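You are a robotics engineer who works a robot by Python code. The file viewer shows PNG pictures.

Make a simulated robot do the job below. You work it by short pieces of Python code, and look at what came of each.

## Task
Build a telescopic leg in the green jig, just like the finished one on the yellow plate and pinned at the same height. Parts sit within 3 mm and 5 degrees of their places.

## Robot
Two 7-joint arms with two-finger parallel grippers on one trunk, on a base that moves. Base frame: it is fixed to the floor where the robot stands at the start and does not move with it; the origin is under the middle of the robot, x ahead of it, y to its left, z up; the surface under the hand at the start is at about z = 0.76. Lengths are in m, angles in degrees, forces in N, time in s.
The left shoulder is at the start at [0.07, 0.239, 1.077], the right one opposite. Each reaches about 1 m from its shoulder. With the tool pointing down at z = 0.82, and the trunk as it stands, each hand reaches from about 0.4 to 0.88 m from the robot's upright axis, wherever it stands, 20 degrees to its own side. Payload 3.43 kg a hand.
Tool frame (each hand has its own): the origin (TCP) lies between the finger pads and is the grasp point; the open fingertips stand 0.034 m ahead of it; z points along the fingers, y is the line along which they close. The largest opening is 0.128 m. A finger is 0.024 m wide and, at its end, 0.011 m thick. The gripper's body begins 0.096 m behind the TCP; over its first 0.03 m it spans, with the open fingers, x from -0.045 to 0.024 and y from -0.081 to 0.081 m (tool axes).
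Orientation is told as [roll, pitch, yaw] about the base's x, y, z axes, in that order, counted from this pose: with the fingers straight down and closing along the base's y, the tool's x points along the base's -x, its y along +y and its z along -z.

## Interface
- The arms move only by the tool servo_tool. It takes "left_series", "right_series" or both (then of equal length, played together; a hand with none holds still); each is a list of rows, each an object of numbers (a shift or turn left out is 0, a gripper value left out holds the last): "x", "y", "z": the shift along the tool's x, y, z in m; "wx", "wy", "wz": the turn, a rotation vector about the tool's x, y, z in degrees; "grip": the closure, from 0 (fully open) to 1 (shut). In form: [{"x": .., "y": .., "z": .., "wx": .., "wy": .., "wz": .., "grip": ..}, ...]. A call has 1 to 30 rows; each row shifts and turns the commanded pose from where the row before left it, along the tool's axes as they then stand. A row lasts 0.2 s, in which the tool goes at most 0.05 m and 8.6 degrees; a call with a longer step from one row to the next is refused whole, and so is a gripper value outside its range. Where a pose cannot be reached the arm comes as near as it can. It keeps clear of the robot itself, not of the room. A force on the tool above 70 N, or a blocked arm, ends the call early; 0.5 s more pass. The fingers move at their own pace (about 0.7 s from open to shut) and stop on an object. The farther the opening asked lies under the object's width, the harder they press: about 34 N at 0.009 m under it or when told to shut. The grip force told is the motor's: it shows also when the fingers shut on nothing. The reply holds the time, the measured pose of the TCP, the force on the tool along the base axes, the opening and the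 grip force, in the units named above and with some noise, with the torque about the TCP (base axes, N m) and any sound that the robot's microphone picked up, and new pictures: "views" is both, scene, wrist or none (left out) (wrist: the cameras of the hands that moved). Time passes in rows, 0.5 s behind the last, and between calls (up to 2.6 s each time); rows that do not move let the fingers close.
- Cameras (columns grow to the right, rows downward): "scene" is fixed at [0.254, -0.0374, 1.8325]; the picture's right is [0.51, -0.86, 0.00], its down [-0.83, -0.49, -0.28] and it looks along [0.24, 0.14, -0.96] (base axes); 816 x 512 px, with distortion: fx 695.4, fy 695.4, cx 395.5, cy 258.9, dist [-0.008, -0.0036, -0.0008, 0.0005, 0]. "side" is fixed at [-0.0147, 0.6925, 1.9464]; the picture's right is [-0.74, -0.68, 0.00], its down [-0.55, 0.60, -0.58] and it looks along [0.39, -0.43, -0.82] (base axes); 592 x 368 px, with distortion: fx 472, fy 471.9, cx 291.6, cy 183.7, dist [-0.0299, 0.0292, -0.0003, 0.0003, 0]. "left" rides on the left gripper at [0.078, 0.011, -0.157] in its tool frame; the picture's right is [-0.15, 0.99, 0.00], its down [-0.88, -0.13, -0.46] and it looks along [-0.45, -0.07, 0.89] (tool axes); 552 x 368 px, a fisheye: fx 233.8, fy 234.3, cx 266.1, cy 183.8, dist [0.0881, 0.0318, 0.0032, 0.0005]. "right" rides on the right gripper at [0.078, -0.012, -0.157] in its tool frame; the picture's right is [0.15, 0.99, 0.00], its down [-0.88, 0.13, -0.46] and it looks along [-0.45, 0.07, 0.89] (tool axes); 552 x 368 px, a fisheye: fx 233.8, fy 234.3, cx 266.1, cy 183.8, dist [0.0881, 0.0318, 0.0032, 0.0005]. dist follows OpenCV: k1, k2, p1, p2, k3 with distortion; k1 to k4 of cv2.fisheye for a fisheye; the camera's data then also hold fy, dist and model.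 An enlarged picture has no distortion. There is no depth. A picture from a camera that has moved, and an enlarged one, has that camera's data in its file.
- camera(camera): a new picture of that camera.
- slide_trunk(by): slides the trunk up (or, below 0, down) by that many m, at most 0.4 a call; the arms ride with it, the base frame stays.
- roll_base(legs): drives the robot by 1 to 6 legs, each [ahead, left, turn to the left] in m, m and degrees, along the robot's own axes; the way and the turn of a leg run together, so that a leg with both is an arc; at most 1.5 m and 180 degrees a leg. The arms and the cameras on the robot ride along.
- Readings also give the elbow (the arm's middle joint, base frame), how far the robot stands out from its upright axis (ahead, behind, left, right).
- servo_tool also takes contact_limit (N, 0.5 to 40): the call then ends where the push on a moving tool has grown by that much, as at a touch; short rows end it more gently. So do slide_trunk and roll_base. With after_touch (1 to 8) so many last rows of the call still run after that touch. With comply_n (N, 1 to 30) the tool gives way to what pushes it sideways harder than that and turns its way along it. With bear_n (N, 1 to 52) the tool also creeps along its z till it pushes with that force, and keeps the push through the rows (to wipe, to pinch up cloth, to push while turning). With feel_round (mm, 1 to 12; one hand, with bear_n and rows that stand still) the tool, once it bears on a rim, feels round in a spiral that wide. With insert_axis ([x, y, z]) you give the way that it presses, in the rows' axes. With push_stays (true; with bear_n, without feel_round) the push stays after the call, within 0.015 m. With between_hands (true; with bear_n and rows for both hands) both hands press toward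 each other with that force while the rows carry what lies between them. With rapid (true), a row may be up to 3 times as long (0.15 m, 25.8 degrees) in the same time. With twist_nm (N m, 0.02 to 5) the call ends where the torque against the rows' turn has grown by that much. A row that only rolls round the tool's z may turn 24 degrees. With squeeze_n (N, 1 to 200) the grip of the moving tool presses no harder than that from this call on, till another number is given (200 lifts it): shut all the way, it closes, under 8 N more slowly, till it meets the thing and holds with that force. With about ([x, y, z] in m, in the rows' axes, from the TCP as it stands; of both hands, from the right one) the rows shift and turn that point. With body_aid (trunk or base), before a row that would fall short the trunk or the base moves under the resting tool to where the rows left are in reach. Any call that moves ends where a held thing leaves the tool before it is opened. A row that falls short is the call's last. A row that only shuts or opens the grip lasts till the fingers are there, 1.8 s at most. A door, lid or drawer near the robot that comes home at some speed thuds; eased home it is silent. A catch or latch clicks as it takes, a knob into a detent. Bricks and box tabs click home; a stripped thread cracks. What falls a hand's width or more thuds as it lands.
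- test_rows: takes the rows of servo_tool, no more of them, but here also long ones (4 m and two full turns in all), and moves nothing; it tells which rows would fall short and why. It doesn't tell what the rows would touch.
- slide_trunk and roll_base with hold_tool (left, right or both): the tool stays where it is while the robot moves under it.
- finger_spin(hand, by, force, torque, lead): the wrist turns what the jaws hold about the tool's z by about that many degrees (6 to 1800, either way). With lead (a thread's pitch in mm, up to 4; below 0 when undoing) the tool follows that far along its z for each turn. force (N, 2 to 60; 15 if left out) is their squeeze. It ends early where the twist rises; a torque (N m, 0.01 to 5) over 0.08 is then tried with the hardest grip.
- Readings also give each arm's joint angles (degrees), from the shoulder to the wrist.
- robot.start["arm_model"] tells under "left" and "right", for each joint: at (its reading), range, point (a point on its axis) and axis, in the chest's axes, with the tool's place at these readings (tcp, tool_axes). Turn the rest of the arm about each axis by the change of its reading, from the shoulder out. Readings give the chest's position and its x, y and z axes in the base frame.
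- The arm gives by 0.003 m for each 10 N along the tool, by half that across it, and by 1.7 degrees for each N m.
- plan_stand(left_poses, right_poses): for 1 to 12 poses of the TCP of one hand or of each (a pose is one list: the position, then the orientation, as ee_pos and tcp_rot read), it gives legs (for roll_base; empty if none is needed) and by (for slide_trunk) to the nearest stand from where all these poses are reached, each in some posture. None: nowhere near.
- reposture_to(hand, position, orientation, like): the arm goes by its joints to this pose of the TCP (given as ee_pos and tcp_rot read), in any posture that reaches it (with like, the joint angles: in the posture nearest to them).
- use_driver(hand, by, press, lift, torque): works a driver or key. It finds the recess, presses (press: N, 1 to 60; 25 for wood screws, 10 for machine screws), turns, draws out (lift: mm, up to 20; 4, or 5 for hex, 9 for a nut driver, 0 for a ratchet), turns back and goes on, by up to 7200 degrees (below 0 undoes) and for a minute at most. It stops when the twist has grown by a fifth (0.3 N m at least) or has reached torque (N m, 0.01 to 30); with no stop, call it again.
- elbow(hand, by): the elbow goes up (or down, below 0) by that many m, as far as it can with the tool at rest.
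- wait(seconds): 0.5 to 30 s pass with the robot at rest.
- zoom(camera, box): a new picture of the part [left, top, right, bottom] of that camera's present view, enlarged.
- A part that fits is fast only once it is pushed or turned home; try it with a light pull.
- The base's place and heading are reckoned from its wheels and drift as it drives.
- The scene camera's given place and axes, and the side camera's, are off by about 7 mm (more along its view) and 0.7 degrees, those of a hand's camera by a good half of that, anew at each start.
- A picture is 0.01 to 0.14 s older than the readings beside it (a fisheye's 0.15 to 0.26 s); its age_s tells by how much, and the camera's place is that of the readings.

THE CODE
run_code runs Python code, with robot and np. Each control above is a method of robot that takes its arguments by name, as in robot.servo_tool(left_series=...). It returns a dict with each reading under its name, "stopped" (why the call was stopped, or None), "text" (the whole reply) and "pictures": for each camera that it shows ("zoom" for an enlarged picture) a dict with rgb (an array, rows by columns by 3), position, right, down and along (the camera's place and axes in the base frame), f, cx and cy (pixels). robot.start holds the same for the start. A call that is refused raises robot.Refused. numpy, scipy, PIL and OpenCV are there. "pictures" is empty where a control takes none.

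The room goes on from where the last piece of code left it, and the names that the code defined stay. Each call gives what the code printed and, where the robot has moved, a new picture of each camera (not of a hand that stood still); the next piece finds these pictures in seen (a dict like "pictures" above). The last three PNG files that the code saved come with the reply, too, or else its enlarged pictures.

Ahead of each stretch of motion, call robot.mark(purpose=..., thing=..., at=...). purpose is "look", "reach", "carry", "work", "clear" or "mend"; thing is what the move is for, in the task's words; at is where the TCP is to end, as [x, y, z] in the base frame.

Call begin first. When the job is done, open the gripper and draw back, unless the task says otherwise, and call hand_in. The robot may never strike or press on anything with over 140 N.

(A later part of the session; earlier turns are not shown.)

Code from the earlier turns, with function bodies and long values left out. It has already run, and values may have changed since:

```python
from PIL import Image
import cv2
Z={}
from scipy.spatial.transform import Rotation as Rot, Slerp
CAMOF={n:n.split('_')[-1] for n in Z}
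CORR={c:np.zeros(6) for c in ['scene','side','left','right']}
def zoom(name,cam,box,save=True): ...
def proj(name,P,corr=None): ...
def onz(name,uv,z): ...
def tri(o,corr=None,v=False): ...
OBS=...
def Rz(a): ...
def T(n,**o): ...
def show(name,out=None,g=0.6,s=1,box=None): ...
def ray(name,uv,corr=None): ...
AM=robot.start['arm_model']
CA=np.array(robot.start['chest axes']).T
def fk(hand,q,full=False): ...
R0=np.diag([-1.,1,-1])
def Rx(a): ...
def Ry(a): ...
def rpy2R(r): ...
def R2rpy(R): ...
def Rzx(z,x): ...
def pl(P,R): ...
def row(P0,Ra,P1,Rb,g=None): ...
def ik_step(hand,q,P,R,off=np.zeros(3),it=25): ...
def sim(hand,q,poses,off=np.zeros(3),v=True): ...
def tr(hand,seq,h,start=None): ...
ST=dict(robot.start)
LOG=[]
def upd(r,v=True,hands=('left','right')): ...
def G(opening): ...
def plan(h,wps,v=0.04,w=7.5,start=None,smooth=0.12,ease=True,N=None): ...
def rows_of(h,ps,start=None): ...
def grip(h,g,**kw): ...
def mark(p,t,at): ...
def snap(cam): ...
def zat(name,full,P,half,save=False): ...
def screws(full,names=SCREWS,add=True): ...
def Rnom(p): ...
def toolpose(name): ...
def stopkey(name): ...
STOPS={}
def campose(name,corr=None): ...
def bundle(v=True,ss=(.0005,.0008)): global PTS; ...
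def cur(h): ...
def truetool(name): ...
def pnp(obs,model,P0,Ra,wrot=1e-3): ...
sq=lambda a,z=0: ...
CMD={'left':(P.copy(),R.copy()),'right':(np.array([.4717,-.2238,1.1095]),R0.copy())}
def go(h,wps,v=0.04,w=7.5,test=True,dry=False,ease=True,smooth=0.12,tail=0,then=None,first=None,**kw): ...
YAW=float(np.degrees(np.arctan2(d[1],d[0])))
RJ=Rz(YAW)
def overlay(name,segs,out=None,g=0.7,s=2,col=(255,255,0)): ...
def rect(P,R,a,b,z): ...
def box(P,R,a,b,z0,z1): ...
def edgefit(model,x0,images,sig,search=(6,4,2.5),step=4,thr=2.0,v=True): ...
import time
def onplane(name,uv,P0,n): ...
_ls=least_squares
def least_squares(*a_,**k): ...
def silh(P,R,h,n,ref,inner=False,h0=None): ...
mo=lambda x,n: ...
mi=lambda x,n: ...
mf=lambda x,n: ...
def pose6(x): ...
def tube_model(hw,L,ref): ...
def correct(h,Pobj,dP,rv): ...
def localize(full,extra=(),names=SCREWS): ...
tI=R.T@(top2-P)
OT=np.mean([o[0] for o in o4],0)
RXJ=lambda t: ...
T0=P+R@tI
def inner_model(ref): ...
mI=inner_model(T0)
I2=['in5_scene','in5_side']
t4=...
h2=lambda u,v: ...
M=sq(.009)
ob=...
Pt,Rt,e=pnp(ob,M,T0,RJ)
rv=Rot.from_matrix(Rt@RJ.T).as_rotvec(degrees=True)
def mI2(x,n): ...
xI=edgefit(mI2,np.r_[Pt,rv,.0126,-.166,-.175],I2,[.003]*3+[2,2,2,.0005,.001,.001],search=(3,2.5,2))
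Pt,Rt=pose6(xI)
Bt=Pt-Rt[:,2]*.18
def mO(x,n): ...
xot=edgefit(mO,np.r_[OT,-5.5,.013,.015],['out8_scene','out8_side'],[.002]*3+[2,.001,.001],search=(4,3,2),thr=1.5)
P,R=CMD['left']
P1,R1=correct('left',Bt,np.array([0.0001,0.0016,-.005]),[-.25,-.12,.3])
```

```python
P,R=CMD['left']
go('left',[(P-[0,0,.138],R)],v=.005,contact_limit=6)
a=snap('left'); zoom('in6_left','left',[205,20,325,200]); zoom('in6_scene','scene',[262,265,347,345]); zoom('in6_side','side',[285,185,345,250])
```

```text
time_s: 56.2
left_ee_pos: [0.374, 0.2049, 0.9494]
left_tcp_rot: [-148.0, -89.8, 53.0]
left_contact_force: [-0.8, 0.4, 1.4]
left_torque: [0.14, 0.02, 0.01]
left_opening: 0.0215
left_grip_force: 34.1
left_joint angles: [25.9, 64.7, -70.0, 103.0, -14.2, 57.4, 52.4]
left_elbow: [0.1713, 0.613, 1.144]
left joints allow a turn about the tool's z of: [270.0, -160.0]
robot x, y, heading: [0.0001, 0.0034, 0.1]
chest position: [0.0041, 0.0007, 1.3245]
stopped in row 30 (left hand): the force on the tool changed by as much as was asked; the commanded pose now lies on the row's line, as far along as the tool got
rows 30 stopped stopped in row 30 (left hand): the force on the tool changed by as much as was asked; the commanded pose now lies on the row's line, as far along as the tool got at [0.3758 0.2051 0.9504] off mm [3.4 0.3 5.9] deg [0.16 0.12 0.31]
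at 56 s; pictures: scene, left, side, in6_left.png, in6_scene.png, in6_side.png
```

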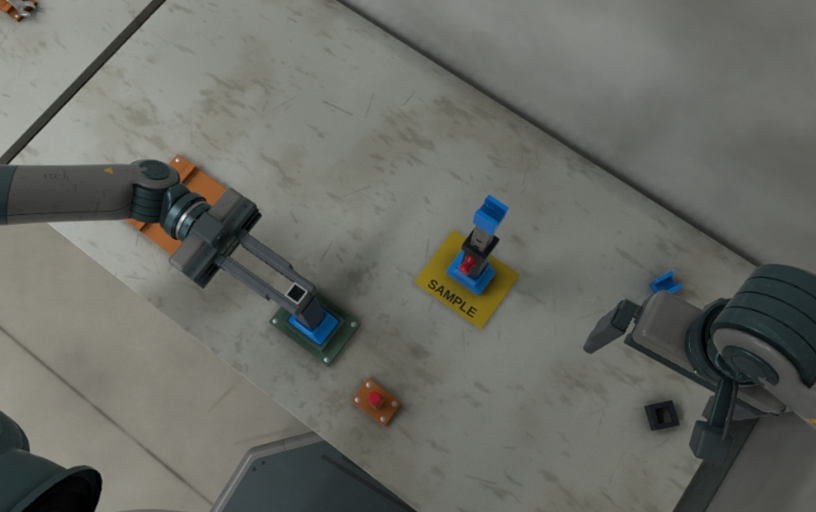

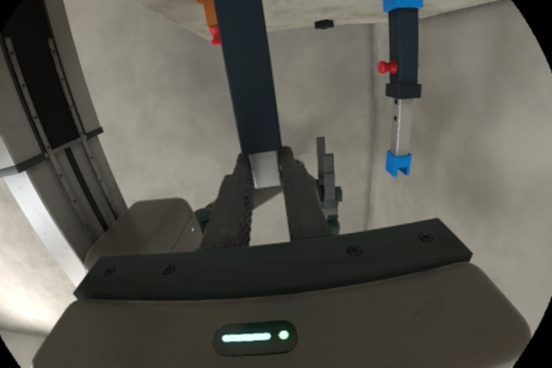

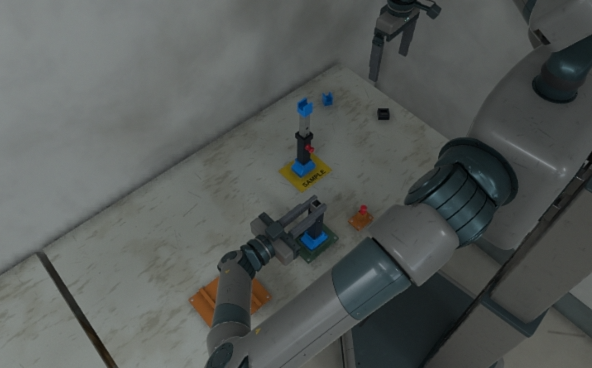

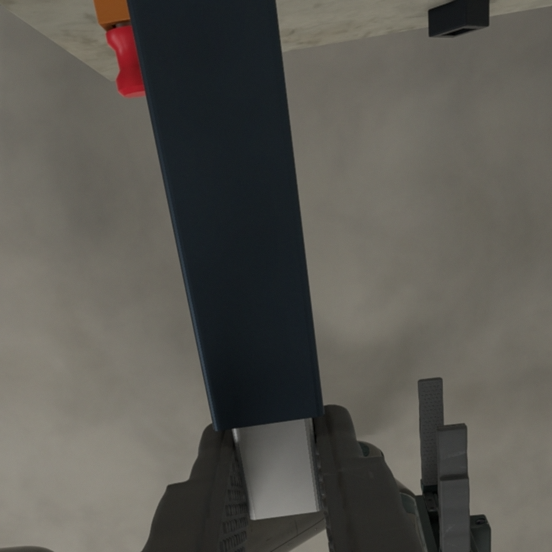

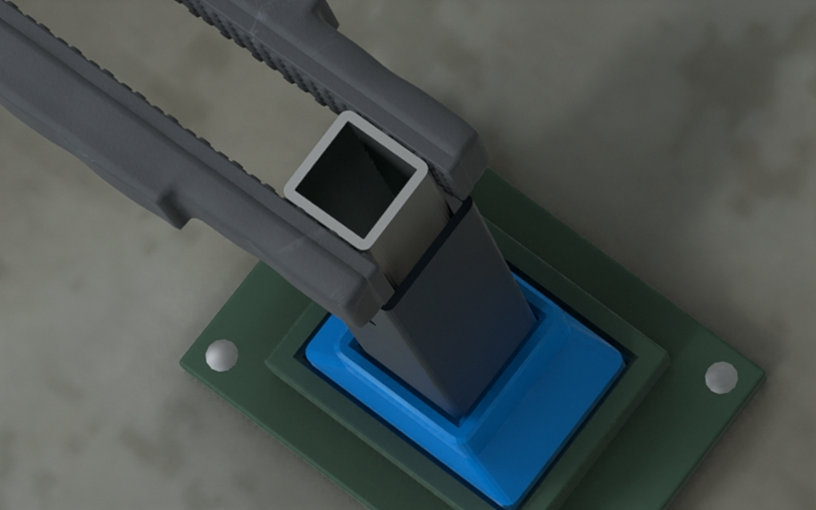

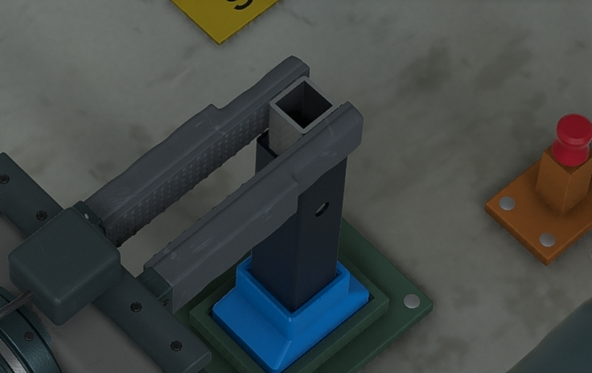

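```python
P,R=CMD['left']; P=np.array([.3724,.2048,.9492]); R=R1; CMD['left']=(P,R)
mark('clear','silver inner tube',P-R[:,2]*.08)
grip('left',G(.05))
go('left',[(P-R[:,2]*.08,R)],v=.03)
aL=snap('left')
zoom('in7_scene','scene',[262,265,347,345],False); zoom('in7_side','side',[285,185,345,250],False); zoom('in7_left','left',[205,45,305,145],False)
zoom('sample4_left','left',[305,0,465,165])
print('wall corner',[RJ.T@onplane('room_side',(253/1.6,266/1.6),RJ@np.array([xw,0,0]),RJ[:,0]) for xw in(.845,.86)])
zoom('collar2_side','side',[353,85,413,145],False); zoom('collar2_right','right',[178,88,242,152],False)
zoom('head2_side','side',[298,70,358,130],False); zoom('head2_right','right',[206,167,270,231],False)
c=[tri(dict(collar_scene=u,head_side=v,collar_right=w_)) for u,v,w_ in(((285,170),(451,260),(221,123)),((490,126),(445,209),(159,169)),((555,341),(517,208),(108,102)),((348,383),(524,259),(169,56)))]
C0=np.mean(c,0)
def mC(x,n):
    R=Rz(x[3]); return silh(x[:3]-[0,0,x[6]/2],R,[x[4],x[4],x[6]/2],n,(C0-[0,0,.009],Rz(-48)),h0=[.019,.019,.009])+rect(x[:3],R,x[5],x[5],0)
IC=['collar_scene','collar2_side','collar2_right']
xc=edgefit(mC,np.r_[C0,-48,.019,.0115,.017],IC,[.003]*3+[2,.001,.001,.002],thr=1.5); print('collar',xc)
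overlay('collar_scene',mC(xc,'collar_scene'),s=1,g=.5); overlay('collar2_right',mC(xc,'collar2_right'),s=1,g=.5)
```

```text
time_s: 56.7
left_ee_pos: [0.3727, 0.2045, 0.9487]
left_tcp_rot: [-126.9, -90.0, 31.9]
left_contact_force: [0.2, -0.5, -1.1]
left_mean force: [-0.47, 0.43, -0.03]
left_torque: [0.0, 0.01, -0.02]
left_opening: 0.0498
left_grip_force: 0.1
left_joint angles: [25.8, 64.8, -70.0, 103.2, -14.2, 57.3, 52.4]
left_elbow: [0.1713, 0.613, 1.144]
left joints allow a turn about the tool's z of: [270.0, -160.0]
robot x, y, heading: [0.0001, 0.0034, 0.1]
chest position: [0.0042, 0.0005, 1.3246]
time_s: 58.3
left_ee_pos: [0.3783, 0.2832, 0.9482]
left_tcp_rot: [-147.6, -89.9, 52.6]
left_contact_force: [-0.1, -0.6, -0.5]
left_torque: [0.03, 0.0, 0.01]
left_opening: 0.0498
left_grip_force: 0.1
left_joint angles: [25.1, 68.7, -68.3, 94.7, -11.9, 69.4, 50.2]
left_elbow: [0.1566, 0.6285, 1.1655]
left joints allow a turn about the tool's z of: [270.0, -130.0]
robot x, y, heading: [0.0001, 0.0034, 0.1]
chest position: [0.0041, 0.0008, 1.3246]
rows 5 stopped None at [0.3806 0.284  0.9501] off mm [ 1.1 -0.5  1.2] deg [0.15 0.14 0.31]
wall corner [array([ 0.845 , -0.6139,  0.4878]), array([ 0.86  , -0.6348,  0.4643])]
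edgefit n 461 median 0.48
collar [  0.5126  -0.3369   0.7776 -48.4392   0.0188   0.0114   0.0187]
at 58 s; pictures: scene, left, side, sample4_left.png, collar_scene_ov.png, collar2_right_ov.png
```

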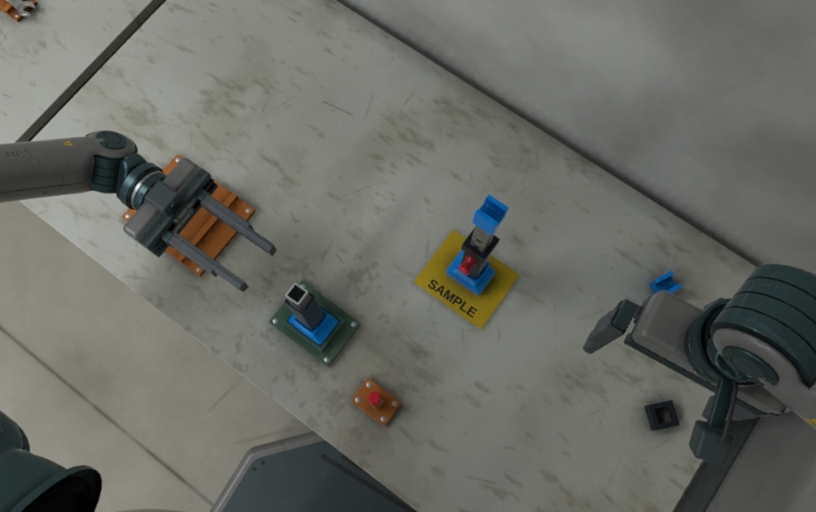

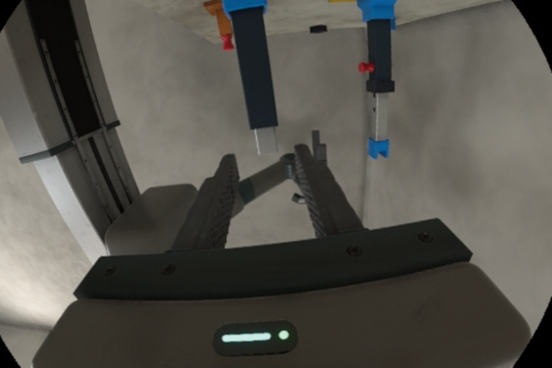

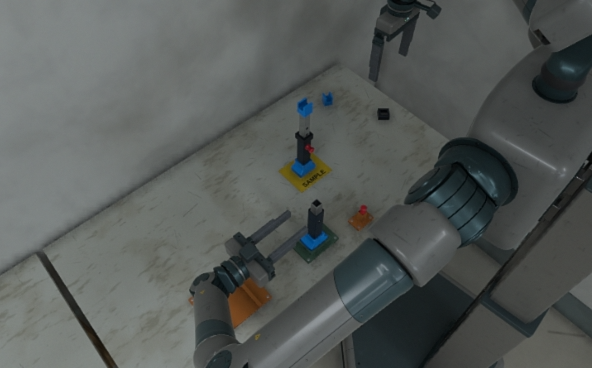

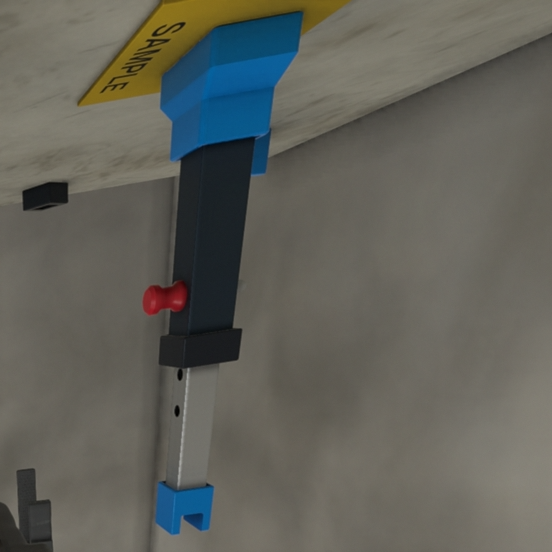

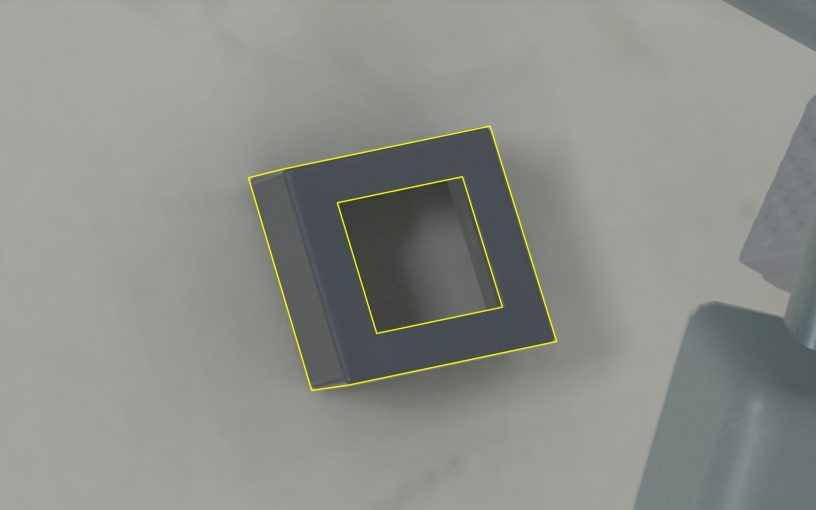

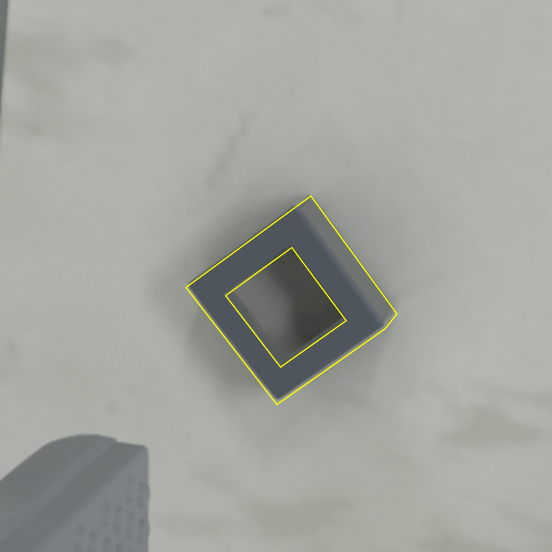

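```python
zoom('wall_left','left',[320,20,420,210],False); zoom('wall_right','right',[60,60,220,220],False); zoom('wall_scene','scene',[660,380,816,512],False)
for n in('wall_left','wall_right','wall_scene'):
    im=Z[n]['rgb'].astype(float); m=np.median(im); Image.fromarray(np.clip((im-m)*3+128,0,255).astype(np.uint8)).save(n+'.png')
CH=np.array(ST['chest position'])
q=ST['right_joint angles']
for P,R,g in plan('right',[([.5126,-.3369,.84],Rz(-48.4)@R0),([.5126,-.3369,.797],Rz(-48.4)@R0)],start=CMD['right']):
    q,e=ik_step('right',q,P,R); print(np.round(P,3),np.round(RJ.T@fk('right',q,True)[2][3],3))
print(ST['stands out'],ST['right_elbow'])
```

```text
[ 0.473 -0.229  1.098] [ 0.424 -0.504  1.292]
[ 0.477 -0.238  1.075] [ 0.416 -0.512  1.281]
[ 0.482 -0.253  1.041] [ 0.405 -0.522  1.265]
[ 0.487 -0.267  1.007] [ 0.394 -0.529  1.25 ]
[ 0.492 -0.281  0.973] [ 0.384 -0.535  1.236]
[ 0.498 -0.296  0.938] [ 0.375 -0.539  1.222]
[ 0.503 -0.31   0.904] [ 0.368 -0.541  1.209]
[ 0.508 -0.324  0.87 ] [ 0.362 -0.541  1.196]
[ 0.512 -0.335  0.835] [ 0.358 -0.538  1.182]
[ 0.513 -0.337  0.81 ] [ 0.358 -0.532  1.17 ]
[ 0.513 -0.337  0.797] [ 0.358 -0.529  1.164]
[0.518, 0.299, 0.704, 0.619] [0.3722, -0.548, 1.2992]
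at 58 s; pictures: wall_left.png, wall_right.png, wall_scene.png
```

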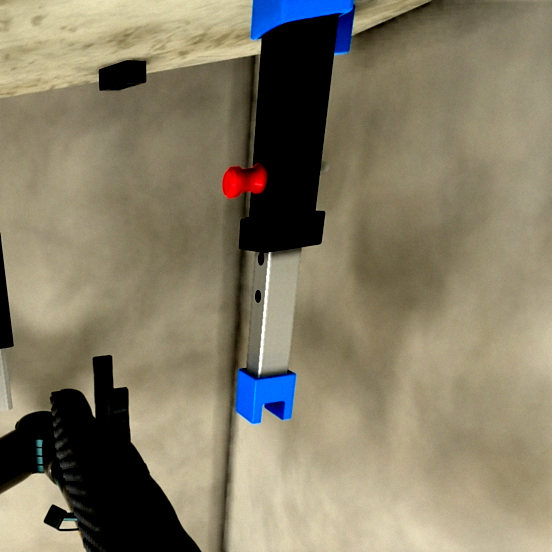

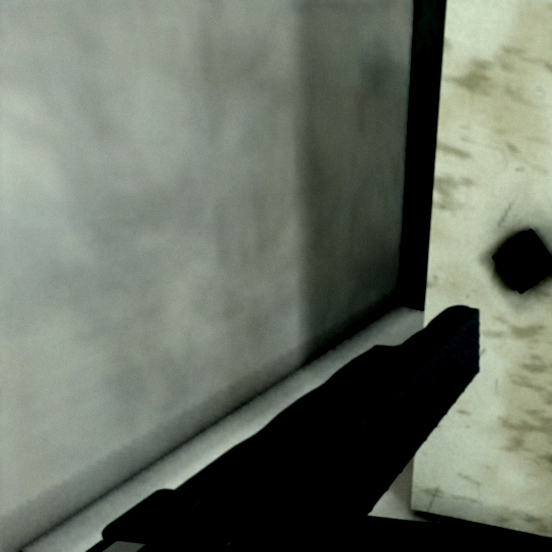

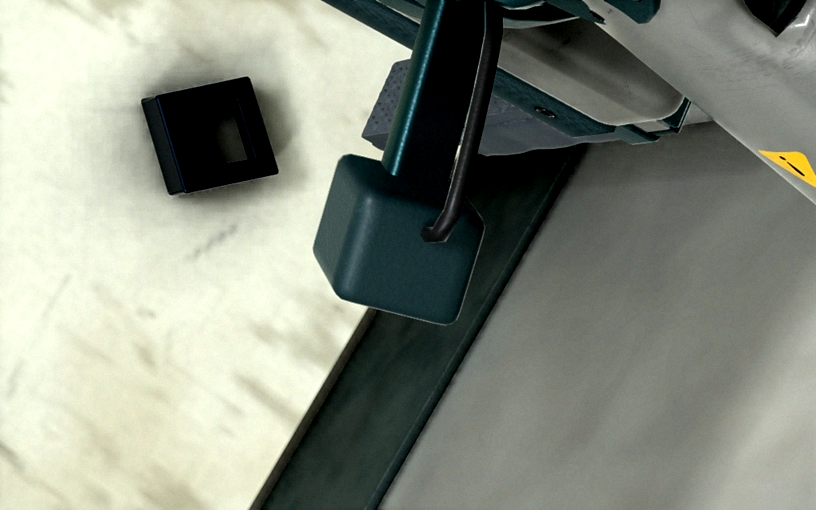

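```python
A=[];b=[]
for n,uv in(('wall_left',(225,520)),('wall_left',(254,80)),('wall_right',(100,503)),('wall_right',(300,370)),('room_side',(253/1.6,266/1.6))):
    t,d=ray(n,uv); t=RJ.T@t; d=RJ.T@d; nn=np.array([-d[1],d[0]])/np.hypot(*d[:2]); A.append(nn); b.append(nn@t[:2])
x=np.linalg.lstsq(np.array(A),np.array(b),rcond=None)[0]; print(x,np.array(A)@x-b)
```

```text
[ 0.8488 -0.6203] [ 0.0013 -0.001  -0.0005  0.0008 -0.0007]
at 58 s; pictures: none, as the robot has not moved
```

```python
def swivel(hand,q,dz):
    q=np.array(q,float); P,R,pts,_=fk(hand,q,True); z1=pts[3][2]+dz
    for k in range(400):
        p,Rt,pts,axs=fk(hand,q,True)
        if abs(pts[3][2]-z1)<.003: break
        J=np.r_[np.cross(axs,p-pts).T,axs.T]; nv=np.linalg.svd(J)[2][-1]
        s=np.sign((fk(hand,q+nv*.1,True)[2][3][2]-pts[3][2])*(z1-pts[3][2]))
        q,e=ik_step(hand,q+s*nv*.7,P,R)
    return q
def simpath(hand,q,start,legs,v=True):
    for name,W in legs:
        ps=plan(hand,W,start=start); ymin=0;em=0;zmin=9
        for P,R,g in ps:
            q,e=ik_step(hand,q,P,R); el_=fk(hand,q,True)[2][3]; ymin=min(ymin,(RJ.T@el_)[1]); em=max(em,e); zmin=min(zmin,el_[2])
        start=(P,R)
        if v: print('  ',name,np.round(q),'err',round(em,4),'wall',round(.62+ymin,3),'elbow',np.round(el_,2))
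    return q
Rv=lambda y:Rz(y)@R0
def pinposes(el,az,tilt):
    Rp=Rz(az)@Rzx([0,np.cos(np.radians(el)),-np.sin(np.radians(el))],[0,0,1]); Ri=RJ@Rx(-tilt)@Ry(-90)@Rz(-az)@Rp; return Rp,Ri
Rpin,Rins=pinposes(35,YAW,35)
legs=[('col',[([.5126,-.29,.86],Rv(-48.4)),([.5126,-.3369,.84],Rv(-48.4)),([.5126,-.3369,.797],Rv(-48.4))]),
('jig',[([.50,-.31,.84],Rv(-50)),([.40,0,.99],Rv(-85)),([.371,.187,1.005],Rv(-95.5)),([.371,.187,.955],Rv(-95.5))]),
('head',[([.371,.187,1.01],Rv(-95.5)),([.42,-.08,.97],Rv(-80)),([.695,-.26,.85],Rv(-31)),([.695,-.26,.80],Rv(-31))]),
('jig',[([.69,-.26,.85],Rv(-33)),([.42,-.08,.99],Rv(-80)),([.371,.187,1.02],Rv(-95.5)),([.371,.187,.99],Rv(-95.5))]),
('pin',[([.371,.187,1.03],Rv(-95.5)),([.34,.05,.97],RJ@Rx(25)@Rv(-90)),([.314,.022,.87],Rpin),([.314,.022,.83],Rpin)]),
('ins',[([.314,.022,.885],Rpin),([.28,.18,.90],Rins),([.335,.175,.90],Rins)])]
for dz in(-.18,-.12,0,.15,.22):
    q=swivel('right',ST['right_joint angles'],dz); print(dz,np.round(q),np.round(RJ.T@fk('right',q,True)[2][3],3)); simpath('right',q,CMD['right'],legs)
```

```text
-0.18 [  63.   43.  -51.  129.  -94.  118. -102.] [ 0.428 -0.467  1.194]
   col [  35.   50.  -57.  101. -125.   84.  -88.] err 0.0 wall 0.098 elbow [ 0.25 -0.55  1.09]
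   jig [  55.  -10.  -81.  102. -122.  110.   18.] err 0.0002 wall 0.103 elbow [ 0.42 -0.13  1.09]
   head [  60.   29.  -79.   63. -112.   75. -115.] err 0.0002 wall 0.2 elbow [ 0.41 -0.42  1.14]
   jig [  59.  -11.  -79.  103. -118.  112.   21.] err 0.0001 wall 0.198 elbow [ 0.43 -0.13  1.12]
   pin [  22.   41.  -78.  123. -141.   33.  -11.] err 0.0002 wall 0.149 elbow [ 0.21 -0.49  1.01]
   ins [ -38.  -23.  -28.  122. -164.   45. -169.] err 0.026 wall 0.149 elbow [-0.15 -0.06  1.  ]
-0.12 [  61.   41.  -48.  129.  -94.  120. -102.] [ 0.428 -0.461  1.182]
   col [  35.   50.  -57.  101. -125.   84.  -88.] err 0.0 wall 0.098 elbow [ 0.25 -0.55  1.09]
   jig [  55.  -10.  -81.  102. -122.  110.   18.] err 0.0002 wall 0.103 elbow [ 0.42 -0.13  1.09]
   head [  60.   29.  -79.   63. -112.   75. -115.] err 0.0002 wall 0.2 elbow [ 0.41 -0.42  1.14]
   jig [  59.  -11.  -79.  103. -118.  112.   21.] err 0.0001 wall 0.198 elbow [ 0.43 -0.13  1.12]
   pin [  22.   41.  -78.  123. -141.   33.  -11.] err 0.0002 wall 0.149 elbow [ 0.21 -0.49  1.01]
   ins [ -38.  -23.  -28.  122. -164.   45. -169.] err 0.026 wall 0.149 elbow [-0.15 -0.06  1.  ]
0 [  84.   50.  -78.  129.  -89.   98. -101.] [ 0.427 -0.501  1.299]
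   col [  55.   54.  -88.  101. -117.   69.  -79.] err 0.0 wall 0.084 elbow [ 0.3  -0.56  1.17]
   jig [  60.   -9.  -85.  102. -118.  105.   21.] err 0.0002 wall 0.09 elbow [ 0.43 -0.14  1.12]
   head [  63.   29.  -84.   63. -108.   72. -114.] err 0.0002 wall 0.197 elbow [ 0.42 -0.42  1.15]
   jig [  64.  -10.  -83.  103. -113.  106.   24.] err 0.0001 wall 0.195 elbow [ 0.44 -0.13  1.14]
   pin [  28.   41.  -85.  123. -146.   30.   -3.] err 0.0002 wall 0.148 elbow [ 0.23 -0.5   1.02]
   ins [ -38.  -23.  -28.  122. -164.   45. -169.] err 0.026 wall 0.147 elbow [-0.15 -0.06  1.  ]
0.15 [ 115.   46. -118.  129.  -82.   72. -103.] [ 0.417 -0.487  1.447]
   col [  83.   48. -129.  101. -107.   48.  -69.] err 0.0 wall 0.116 elbow [ 0.37 -0.54  1.27]
   jig [  84.  -12. -106.  102.  -99.   77.   31.] err 0.0002 wall 0.123 elbow [ 0.48 -0.12  1.27]
   head [  76.   27. -115.   63.  -87.   57. -111.] err 0.0002 wall 0.221 elbow [ 0.45 -0.41  1.22]
   jig [  89.  -12. -105.  103.  -94.   76.   31.] err 0.0001 wall 0.219 elbow [ 0.48 -0.12  1.31]
   pin [  41.   41. -102.  123. -164.   25.   21.] err 0.0002 wall 0.158 elbow [ 0.29 -0.49  1.06]
   ins [ -38.  -23.  -28.  122. -164.   45. -169.] err 0.026 wall 0.156 elbow [-0.15 -0.06  1.  ]
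0.22 [ 128.   39. -136.  129.  -77.   58. -106.] [ 0.408 -0.452  1.518]
   col [  92.   40. -146.  101. -104.   36.  -64.] err 0.0 wall 0.157 elbow [ 0.41 -0.5   1.31]
   jig [  93.  -15. -114.  102.  -92.   65.   32.] err 0.0002 wall 0.164 elbow [ 0.48 -0.1   1.34]
   head [  81.   25. -125.   63.  -79.   51. -112.] err 0.0002 wall 0.248 elbow [ 0.46 -0.39  1.24]
   jig [  99.  -15. -113.  103.  -87.   63.   31.] err 0.0001 wall 0.247 elbow [ 0.47 -0.1   1.38]
   pin [  41.   41. -102.  123. -164.   25.   21.] err 0.0002 wall 0.158 elbow [ 0.29 -0.49  1.06]
   ins [ -38.  -23.  -28.  122. -164.   45. -169.] err 0.026 wall 0.156 elbow [-0.15 -0.06  1.  ]
at 58 s; pictures: none, as the robot has not moved
```

```python
def fk(hand,q,full=False):
    m=AM[hand]; R=np.eye(3); t=np.zeros(3); pts=[];axs=[]
    if '_a' not in m: m['_a']=np.array(m['axis'])/np.linalg.norm(m['axis'],axis=1)[:,None]; m['_p']=np.array(m['point'])
    for i in range(7):
        a=m['_a'][i]; p=m['_p'][i]; pts.append(R@p+t); axs.append(R@a)
        Ri=cv2.Rodrigues(a*np.radians(q[i]-m['at'][i]))[0]; t=t+R@(p-Ri@p); R=R@Ri
    P=CH+CA@(R@np.array(m['tcp'])+t); Rt=CA@R@np.array(m['tool_axes']).T
    return (P,Rt,CH+np.array(pts)@CA.T,np.array(axs)@CA.T) if full else (P,Rt)
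qs=swivel('right',ST['right_joint angles'],.19); qj=simpath('right',qs,CMD['right'],legs[:4])
def pinposes(el,az,tilt,side=1):
    Rp=Rz(az)@Rzx([0,np.cos(np.radians(el)),-np.sin(np.radians(el))],[0,0,side]); Ri=RJ@Rx(-tilt)@Ry(-90)@Rz(-az)@Rp; return Rp,Ri
KN=PTS['pintop']-[0,0,.011]; HO=np.array([.3558,.1882,.890]); rg=np.array(AM['right']['range']); t0=time.time()
for el in(25,40):
  for az in(-45,-6,30):
    Rp,_=pinposes(el,az,0); Pp=KN-Rp[:,2]*.02
    qp=simpath('right',qj,(np.array([.371,.187,.99]),Rv(-95.5)),[('pin',[([.371,.187,1.03],Rv(-95.5)),(Pp+[0,0,.06],Rp),(Pp,Rp)])],False)
    print('el',el,'az',az,np.round(qp),np.round(fk('right',qp)[0]-Pp,3))
    for tilt in(0,30,60):
        _,Ri=pinposes(el,az,tilt); Pi_=HO-RJ[:,0]*.011-Ri[:,2]*.02
        simpath('right',qp,(Pp,Rp),[(f't{tilt}',[(Pp+[0,0,.05],Rp),(Pi_-RJ[:,0]*.055,Ri),(Pi_,Ri)])])
print(time.time()-t0)
```

```text
col [  88.   44. -139.  101. -105.   41.  -66.] err 0.0 wall 0.137 elbow [ 0.39 -0.52  1.29]
   jig [  90.  -13. -111.  102.  -95.   70.   31.] err 0.0002 wall 0.144 elbow [ 0.48 -0.11  1.31]
   head [  79.   26. -121.   63.  -82.   54. -112.] err 0.0002 wall 0.236 elbow [ 0.46 -0.4   1.23]
   jig [  95.  -13. -110.  103.  -90.   69.   31.] err 0.0001 wall 0.235 elbow [ 0.48 -0.11  1.35]
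el 25 az -45 [ -41.  -12.  -11.  125. -137.   46.  -72.] [-0. -0.  0.]
   t0 [  -8.   13.  -56.  109. -145.    4. -124.] err 0.0 wall 0.31 elbow [ 0.03 -0.31  0.9 ]
   t30 [ -31.  -19.  -29.  124. -163.   57. -158.] err 0.0 wall 0.407 elbow [-0.11 -0.08  0.97]
   t60 [ -29.  -23.  -22.  125. -164.   70. -172.] err 0.1259 wall 0.457 elbow [-0.09 -0.06  0.97]
el 25 az -6 [  34.   43.  -97.  118. -164.   10.   16.] [ 0. -0.  0.]
   t0 [  -8.   14.  -57.  109. -162.    3. -107.] err 0.0001 wall 0.139 elbow [ 0.03 -0.32  0.9 ]
   t30 [ -31.  -19.  -29.  124. -163.   57. -158.] err 0.0001 wall 0.14 elbow [-0.11 -0.08  0.97]
   t60 [  79.  -15. -127.  123. -156.   83.  -11.] err 0.0051 wall 0.14 elbow [ 0.47 -0.11  1.23]
el 25 az 30 [  49.   34. -100.  101.  -55.   38.  -95.] [-0.  0.  0.]
   t0 [  -8.   14.  -57.  109. -162.    3. -107.] err 0.0001 wall 0.193 elbow [ 0.03 -0.32  0.9 ]
   t30 [ -32.  -22.  -27.  124. -162.   58. -162.] err 0.0001 wall 0.202 elbow [-0.11 -0.07  0.98]
   t60 [  70.   -9. -120.  123. -159.   88.  -23.] err 0.0001 wall 0.202 elbow [ 0.46 -0.15  1.17]
el 40 az -45 [  78.  -19. -147.  133. -164.   96.  134.] [-0.003  0.036  0.031]
   t0 [  79.  -23. -147.  126. -164.  115.   56.] err 0.2311 wall 0.591 elbow [ 0.44 -0.05  1.22]
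   t30 [  82.  -23. -147.  124. -164.   97.   31.] err 0.1439 wall 0.591 elbow [ 0.45 -0.05  1.25]
   t60 [  71.  -20. -129.  119. -161.  103.  -10.] err 0.0831 wall 0.591 elbow [ 0.43 -0.07  1.17]
el 40 az -6 [  46.   38. -106.  125. -164.   32.   26.] [-0. -0.  0.]
   t0 [ -23.    2.  -46.  108. -163.    0. -122.] err 0.0002 wall 0.176 elbow [-0.08 -0.23  0.92]
   t30 [ -41.  -23.  -30.  120. -164.   34. -168.] err 0.0257 wall 0.177 elbow [-0.16 -0.06  1.01]
   t60 [  71.  -20. -129.  119. -161.  103.  -10.] err 0.0063 wall 0.177 elbow [ 0.43 -0.07  1.18]
el 40 az 30 [  68.   28. -122.  110.  -74.   21.  -65.] [-0.  0.  0.]
   t0 [ -23.    2.  -46.  108. -163.    0. -123.] err 0.0002 wall 0.226 elbow [-0.08 -0.23  0.92]
   t30 [ -41.  -23.  -30.  120. -164.   34. -168.] err 0.0375 wall 0.254 elbow [-0.16 -0.06  1.01]
   t60 [  71.  -20. -129.  119. -161.  103.  -10.] err 0.0001 wall 0.254 elbow [ 0.43 -0.07  1.18]
1.2676973342895508
at 58 s; pictures: none, as the robot has not moved
```

```python
PCo=np.r_[xc[:2],.7975]; RCo=Rv(xc[3])
a=snap('right'); P,R=localize(a); CMD['right']=(P,R)
mark('reach','black collar',PCo)
upd(robot.elbow(hand='right',by=0.19),hands=('right',))
a=snap('right'); P,R=localize(a); CMD['right']=(P,R); CH=np.array(ST['chest position'])
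W=[([.508,-.31,.89],RCo,G(.066)),(PCo+[0,0,.035],RCo,G(.064))]
simpath('right',ST['right_joint angles'],CMD['right'],[('col',W+[(PCo,RCo)])])
```

```text
v51_right {'jfl': [-0.3, -2.6], 'jnl': [0.0, -2.7], 'jfr': [-0.2, -2.2], 'jnr': [0.1, -2.5], 'pfl': [0.1, -1.9], 'pfr': [0.2, -1.9], 'pnr': [0.3, -1.9], 'tfl': [-0.7, -3.0], 'tnl': [0.0, -3.5], 'tfr': [-0.4, -2.6]}
loc n 10 max res 1.1 [ 0.8  1.4 -0.9] [0.09 0.01 0.04] tool [ 0.4735 -0.222   1.1086] [-0.0045  0.2466 -0.2112]
time_s: 60.3
right_ee_pos: [0.4728, -0.2231, 1.1093]
right_tcp_rot: [-0.1, 0.1, -0.2]
right_contact_force: [-0.8, 0.6, -0.1]
right_torque: [-0.02, -0.01, -0.04]
right_opening: 0.128
right_grip_force: 0.1
right_joint angles: [122.0, 43.2, -127.6, 128.6, -79.9, 65.1, -104.4]
right_elbow: [0.3607, -0.5141, 1.4841]
robot x, y, heading: [0.0001, 0.0034, 0.1]
chest position: [0.0027, 0.0023, 1.3245]
v52_right {'jfl': [-2.0, -1.9], 'jfr': [-1.7, -1.6], 'jnr': [-1.7, -1.8], 'pfl': [-1.6, -1.3], 'pfr': [-1.5, -1.5], 'pnr': [-1.4, -1.3], 'tfl': [-2.6, -2.4], 'tnl': [-1.9, -2.4], 'tfr': [-2.1, -1.9]}
loc n 9 max res 1.1 [ 0.6  1.4 -0.2] [-0.04 -0.02  0.06] tool [ 0.4734 -0.2215  1.1093] [-0.0134  0.1625 -0.216 ]
   col [  88.   44. -138.  101. -105.   42.  -67.] err 0.0 wall 0.132 elbow [ 0.39 -0.52  1.29]
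at 60 s; pictures: scene, left, side, screws.png
```

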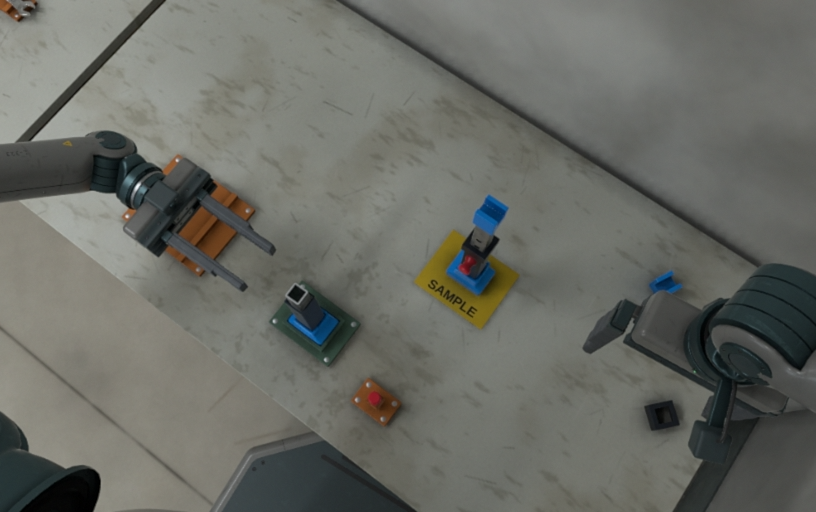

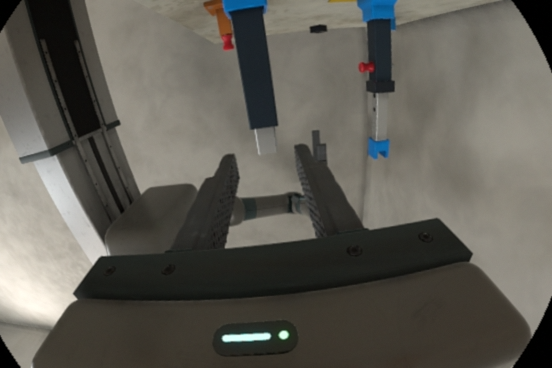

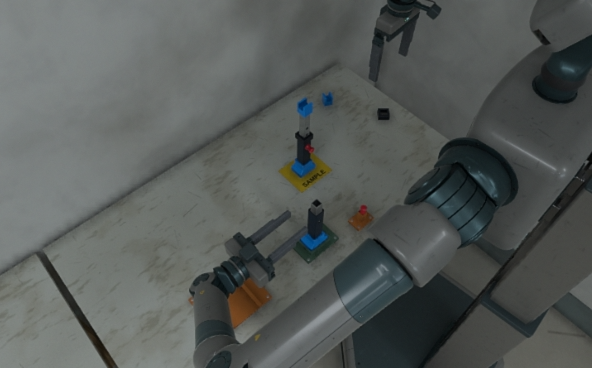

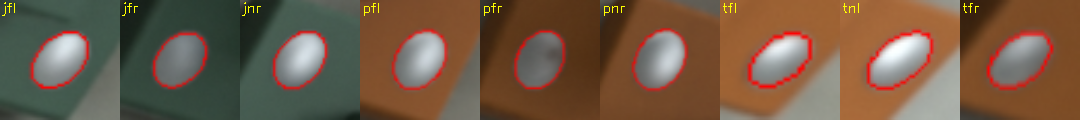

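```python
for n in Z: campose(n)
def stopkey(name): return Z[name].setdefault('_k',(CAMOF[name],len(LOG)+100,0,0))
_snap,_zoom=snap,zoom
def snap(cam):
    n=_snap(cam); stopkey(n); return n
def zoom(name,cam,box,save=True):
    p=_zoom(name,cam,box,save); stopkey(name); return p
go('right',W)
a=snap('right'); zoom('collar3_right','right',[200,100,335,215]); zoom('collar3_side','side',[353,75,413,140]); zoom('collar3_scene','scene',[620,370,710,455])
zoom('head3_scene','scene',[625,243,710,328],False)
P,R=toolpose(a); o=ST['right_opening']; tips=np.array([[sx*.012,sy*o/2,.034] for sy in(-1,1) for sx in(1,-1)]); print(proj('collar3_right',P+tips@R.T))
```

```text
time_s: 63.4
right_ee_pos: [0.5111, -0.3404, 0.8319]
right_tcp_rot: [0.2, 0.0, -48.4]
right_contact_force: [-0.4, 0.4, 0.6]
right_torque: [0.0, -0.01, 0.02]
right_opening: 0.065
right_grip_force: 0.1
right_joint angles: [84.0, 51.8, -124.7, 106.3, -107.5, 53.6, -70.0]
right_elbow: [0.3515, -0.5604, 1.2766]
right joints allow a turn about the tool's z of: [250.0, -100.0]
robot x, y, heading: [0.0001, 0.0034, 0.1]
chest position: [0.0044, 0.0002, 1.3248]
rows 10 stopped None at [ 0.5123 -0.3392  0.8292] off mm [-0.3 -2.4 -3.3] deg [ 0.05  0.02 -0.16]
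[[121.8569 237.4621]
 [114.1325 334.6563]
 [406.2444 278.4444]
 [384.616  371.6662]]
at 63 s; pictures: scene, right, left, side, collar3_right.png, collar3_side.png, collar3_scene.png
```

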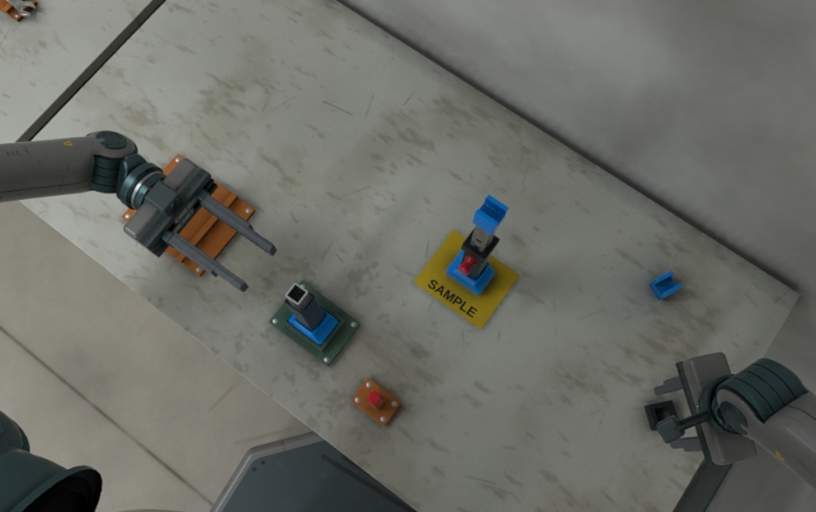

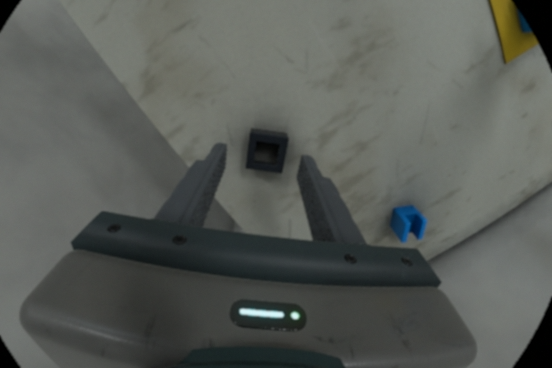

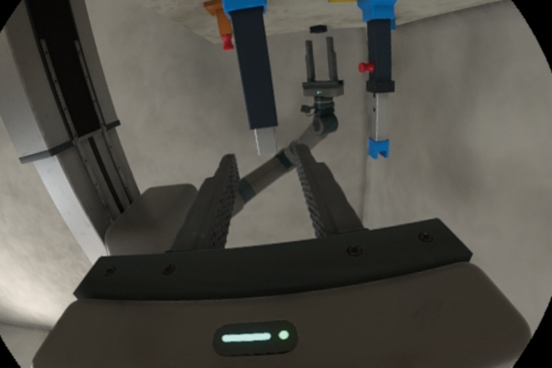

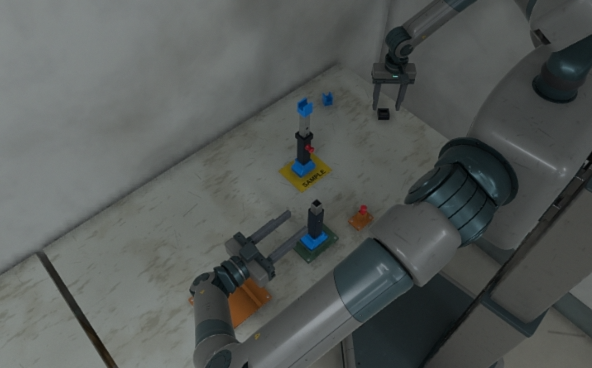

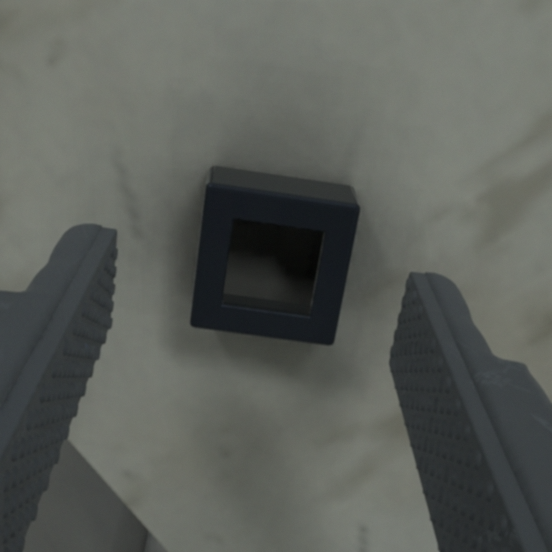

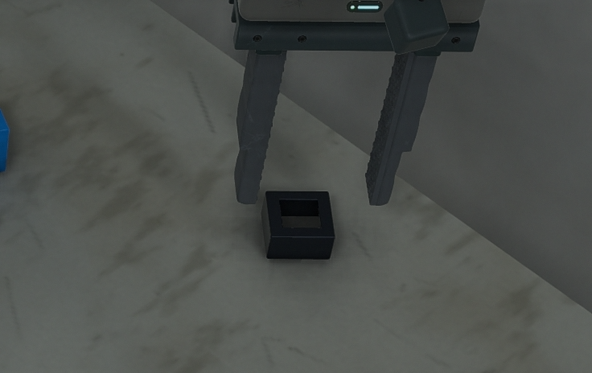

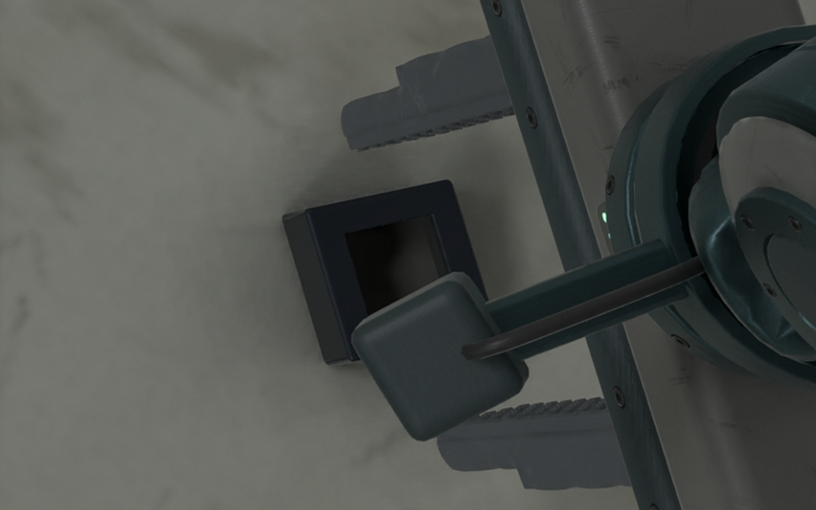

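```python
ROBS=[(im,PTS[n],uv) for n in OBS for im,uv in OBS[n].items() if CAMOF[im]=='right']
for im,_,_ in ROBS: Z[im]['_k']=('right',0,0,0)
Z['collar_right']['_k']=('right',0,0,0)
Rc=Rz(xc[3]); k4=sq(.0114); k4o=sq(.0185)
ROBS+=[('collar3_right',xc[:3]+Rc@k4[k],uv) for k,uv in dict(nr=(232,219),nl=(324,231),fl=(311,316),fr=(221,305)).items()]
RTOOL=[('collar3_right',tips[i],uv,3.) for i,uv in enumerate([(117,229),(111,326),(410,272),(390,364)])]
def calib_right():
    sk=sorted({stopkey(o[0]) for o in ROBS})
    def res(x):
        c=dict(CORR); c['right']=x[:6]; c['stops']={k:x[6+6*i:12+6*i] for i,k in enumerate(sk)}; c2=dict(c); c2['stops']={}
        r=[x[:6]/[.0025,.0025,.004,.0045,.0045,.0045],x[6:]/np.tile(np.repeat([.0013,.003],3),len(sk))]
        r+=[(proj(n,P,c)-uv)/.8 for n,P,uv in ROBS]
        for im,pt,uv,s in RTOOL:
            P,R=toolpose(im); r.append((proj(im,P+R@pt,c2)-uv)/s)
        return np.concatenate(r)
    s=_ls(res,np.r_[CORR['right'],np.zeros(6*len(sk))],x_scale=.001); CORR['right']=s.x[:6]
    for i,k in enumerate(sk): STOPS[k]=s.x[6+6*i:12+6*i]; print(k,np.round(STOPS[k][:3]*1000,1))
    print('right',np.round(s.x[:3]*1000,1),np.round(np.degrees(s.x[3:6]),2),s.cost)
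calib_right(); P,R=truetool(a); print(P,R2rpy(R),CMD['right'][0]); print(proj('collar3_right',P+tips@R.T))
sg=[(P+R@tips[0],P+R@tips[1]),(P+R@tips[2],P+R@tips[3])]+[(P+R@t,P+R@(t-[0,0,.06])) for t in tips]
overlay('collar3_side',sg)
# head
h=[tri(dict(head_scene=u,head_side=v,collar_right=w_)) for u,v,w_ in(((290,240),(100,146),(335,488)),((560,324),(134,100),(259,495)))]; H0=np.mean(h,0)
zat('head3_right',a,H0-[0,0,.018],32)
def head_edges(P,R,n,ref,hw=.0148,H=.036,sl=.0075):
    s=[e for e in silh(P-R[:,2]*H/2,R,[hw,hw,H/2],n,ref,h0=[.0148,.0148,.018])]
    s0=silh(ref[0],ref[1],[.0148,.0148,.018],n,ref)
    s=[e for e,e0 in zip(s,s0) if not(min(e0[0][2],e0[1][2])>ref[0][2] and abs((e0[1]-e0[0])@ref[1][:,1])>.02)]
    return s+[(P+R@np.array([-hw,sy*sl,0]),P+R@np.array([hw,sy*sl,0])) for sy in(1,-1)]
mH=lambda x,n: head_edges(x[:3],Rz(x[3]),n,(H0-[0,0,.018],Rz(-31)),x[4],x[5],x[6])
xh=edgefit(mH,np.r_[H0,-31.5,.0148,.036,.0075],['head3_scene','head2_side','head3_right'],[.003]*3+[2,.001,.003,.001],search=(9,6,4,2.5)); print('head',xh)
overlay('head3_right',mH(xh,'head3_right'),s=1); overlay('head3_scene',mH(xh,'head3_scene'),s=1)
# tube tops
I7=['in7_scene','in7_side']
xit=edgefit(lambda x,n:rect(x[:3],Rz(x[3]),.009,.009,0)+rect(x[:3],Rz(x[3]),.011,.011,0),[.3712,.1868,.9605,-5.4],I7,[.003]*3+[2],search=(4,3,2)); print('inner top',xit)
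```

```text
('right', 0, 0, 0) [ 0.9 -0.6 -1.3]
('right', 125, 0, 0) [-0.8  0.  -0.9]
right [ 3.1  3.1 -3.4] [ 0.09 -0.02  0.02] 15.628968458559706
[ 0.5113 -0.3399  0.83  ] [ -0.0151   0.0382 -48.756 ] [ 0.5126 -0.3369  0.8325]
[[121.5692 229.7334]
 [113.9983 327.7548]
 [407.4251 270.6385]
 [385.7764 364.6659]]
edgefit n 326 median 0.43
head [  0.6972  -0.2587   0.7925 -32.6489   0.0146   0.036    0.0085]
edgefit n 254 median 0.49
inner top [ 0.3709  0.1863  0.96   -5.1962]
at 63 s; pictures: collar3_side_ov.png, head3_right_ov.png, head3_scene_ov.png
```

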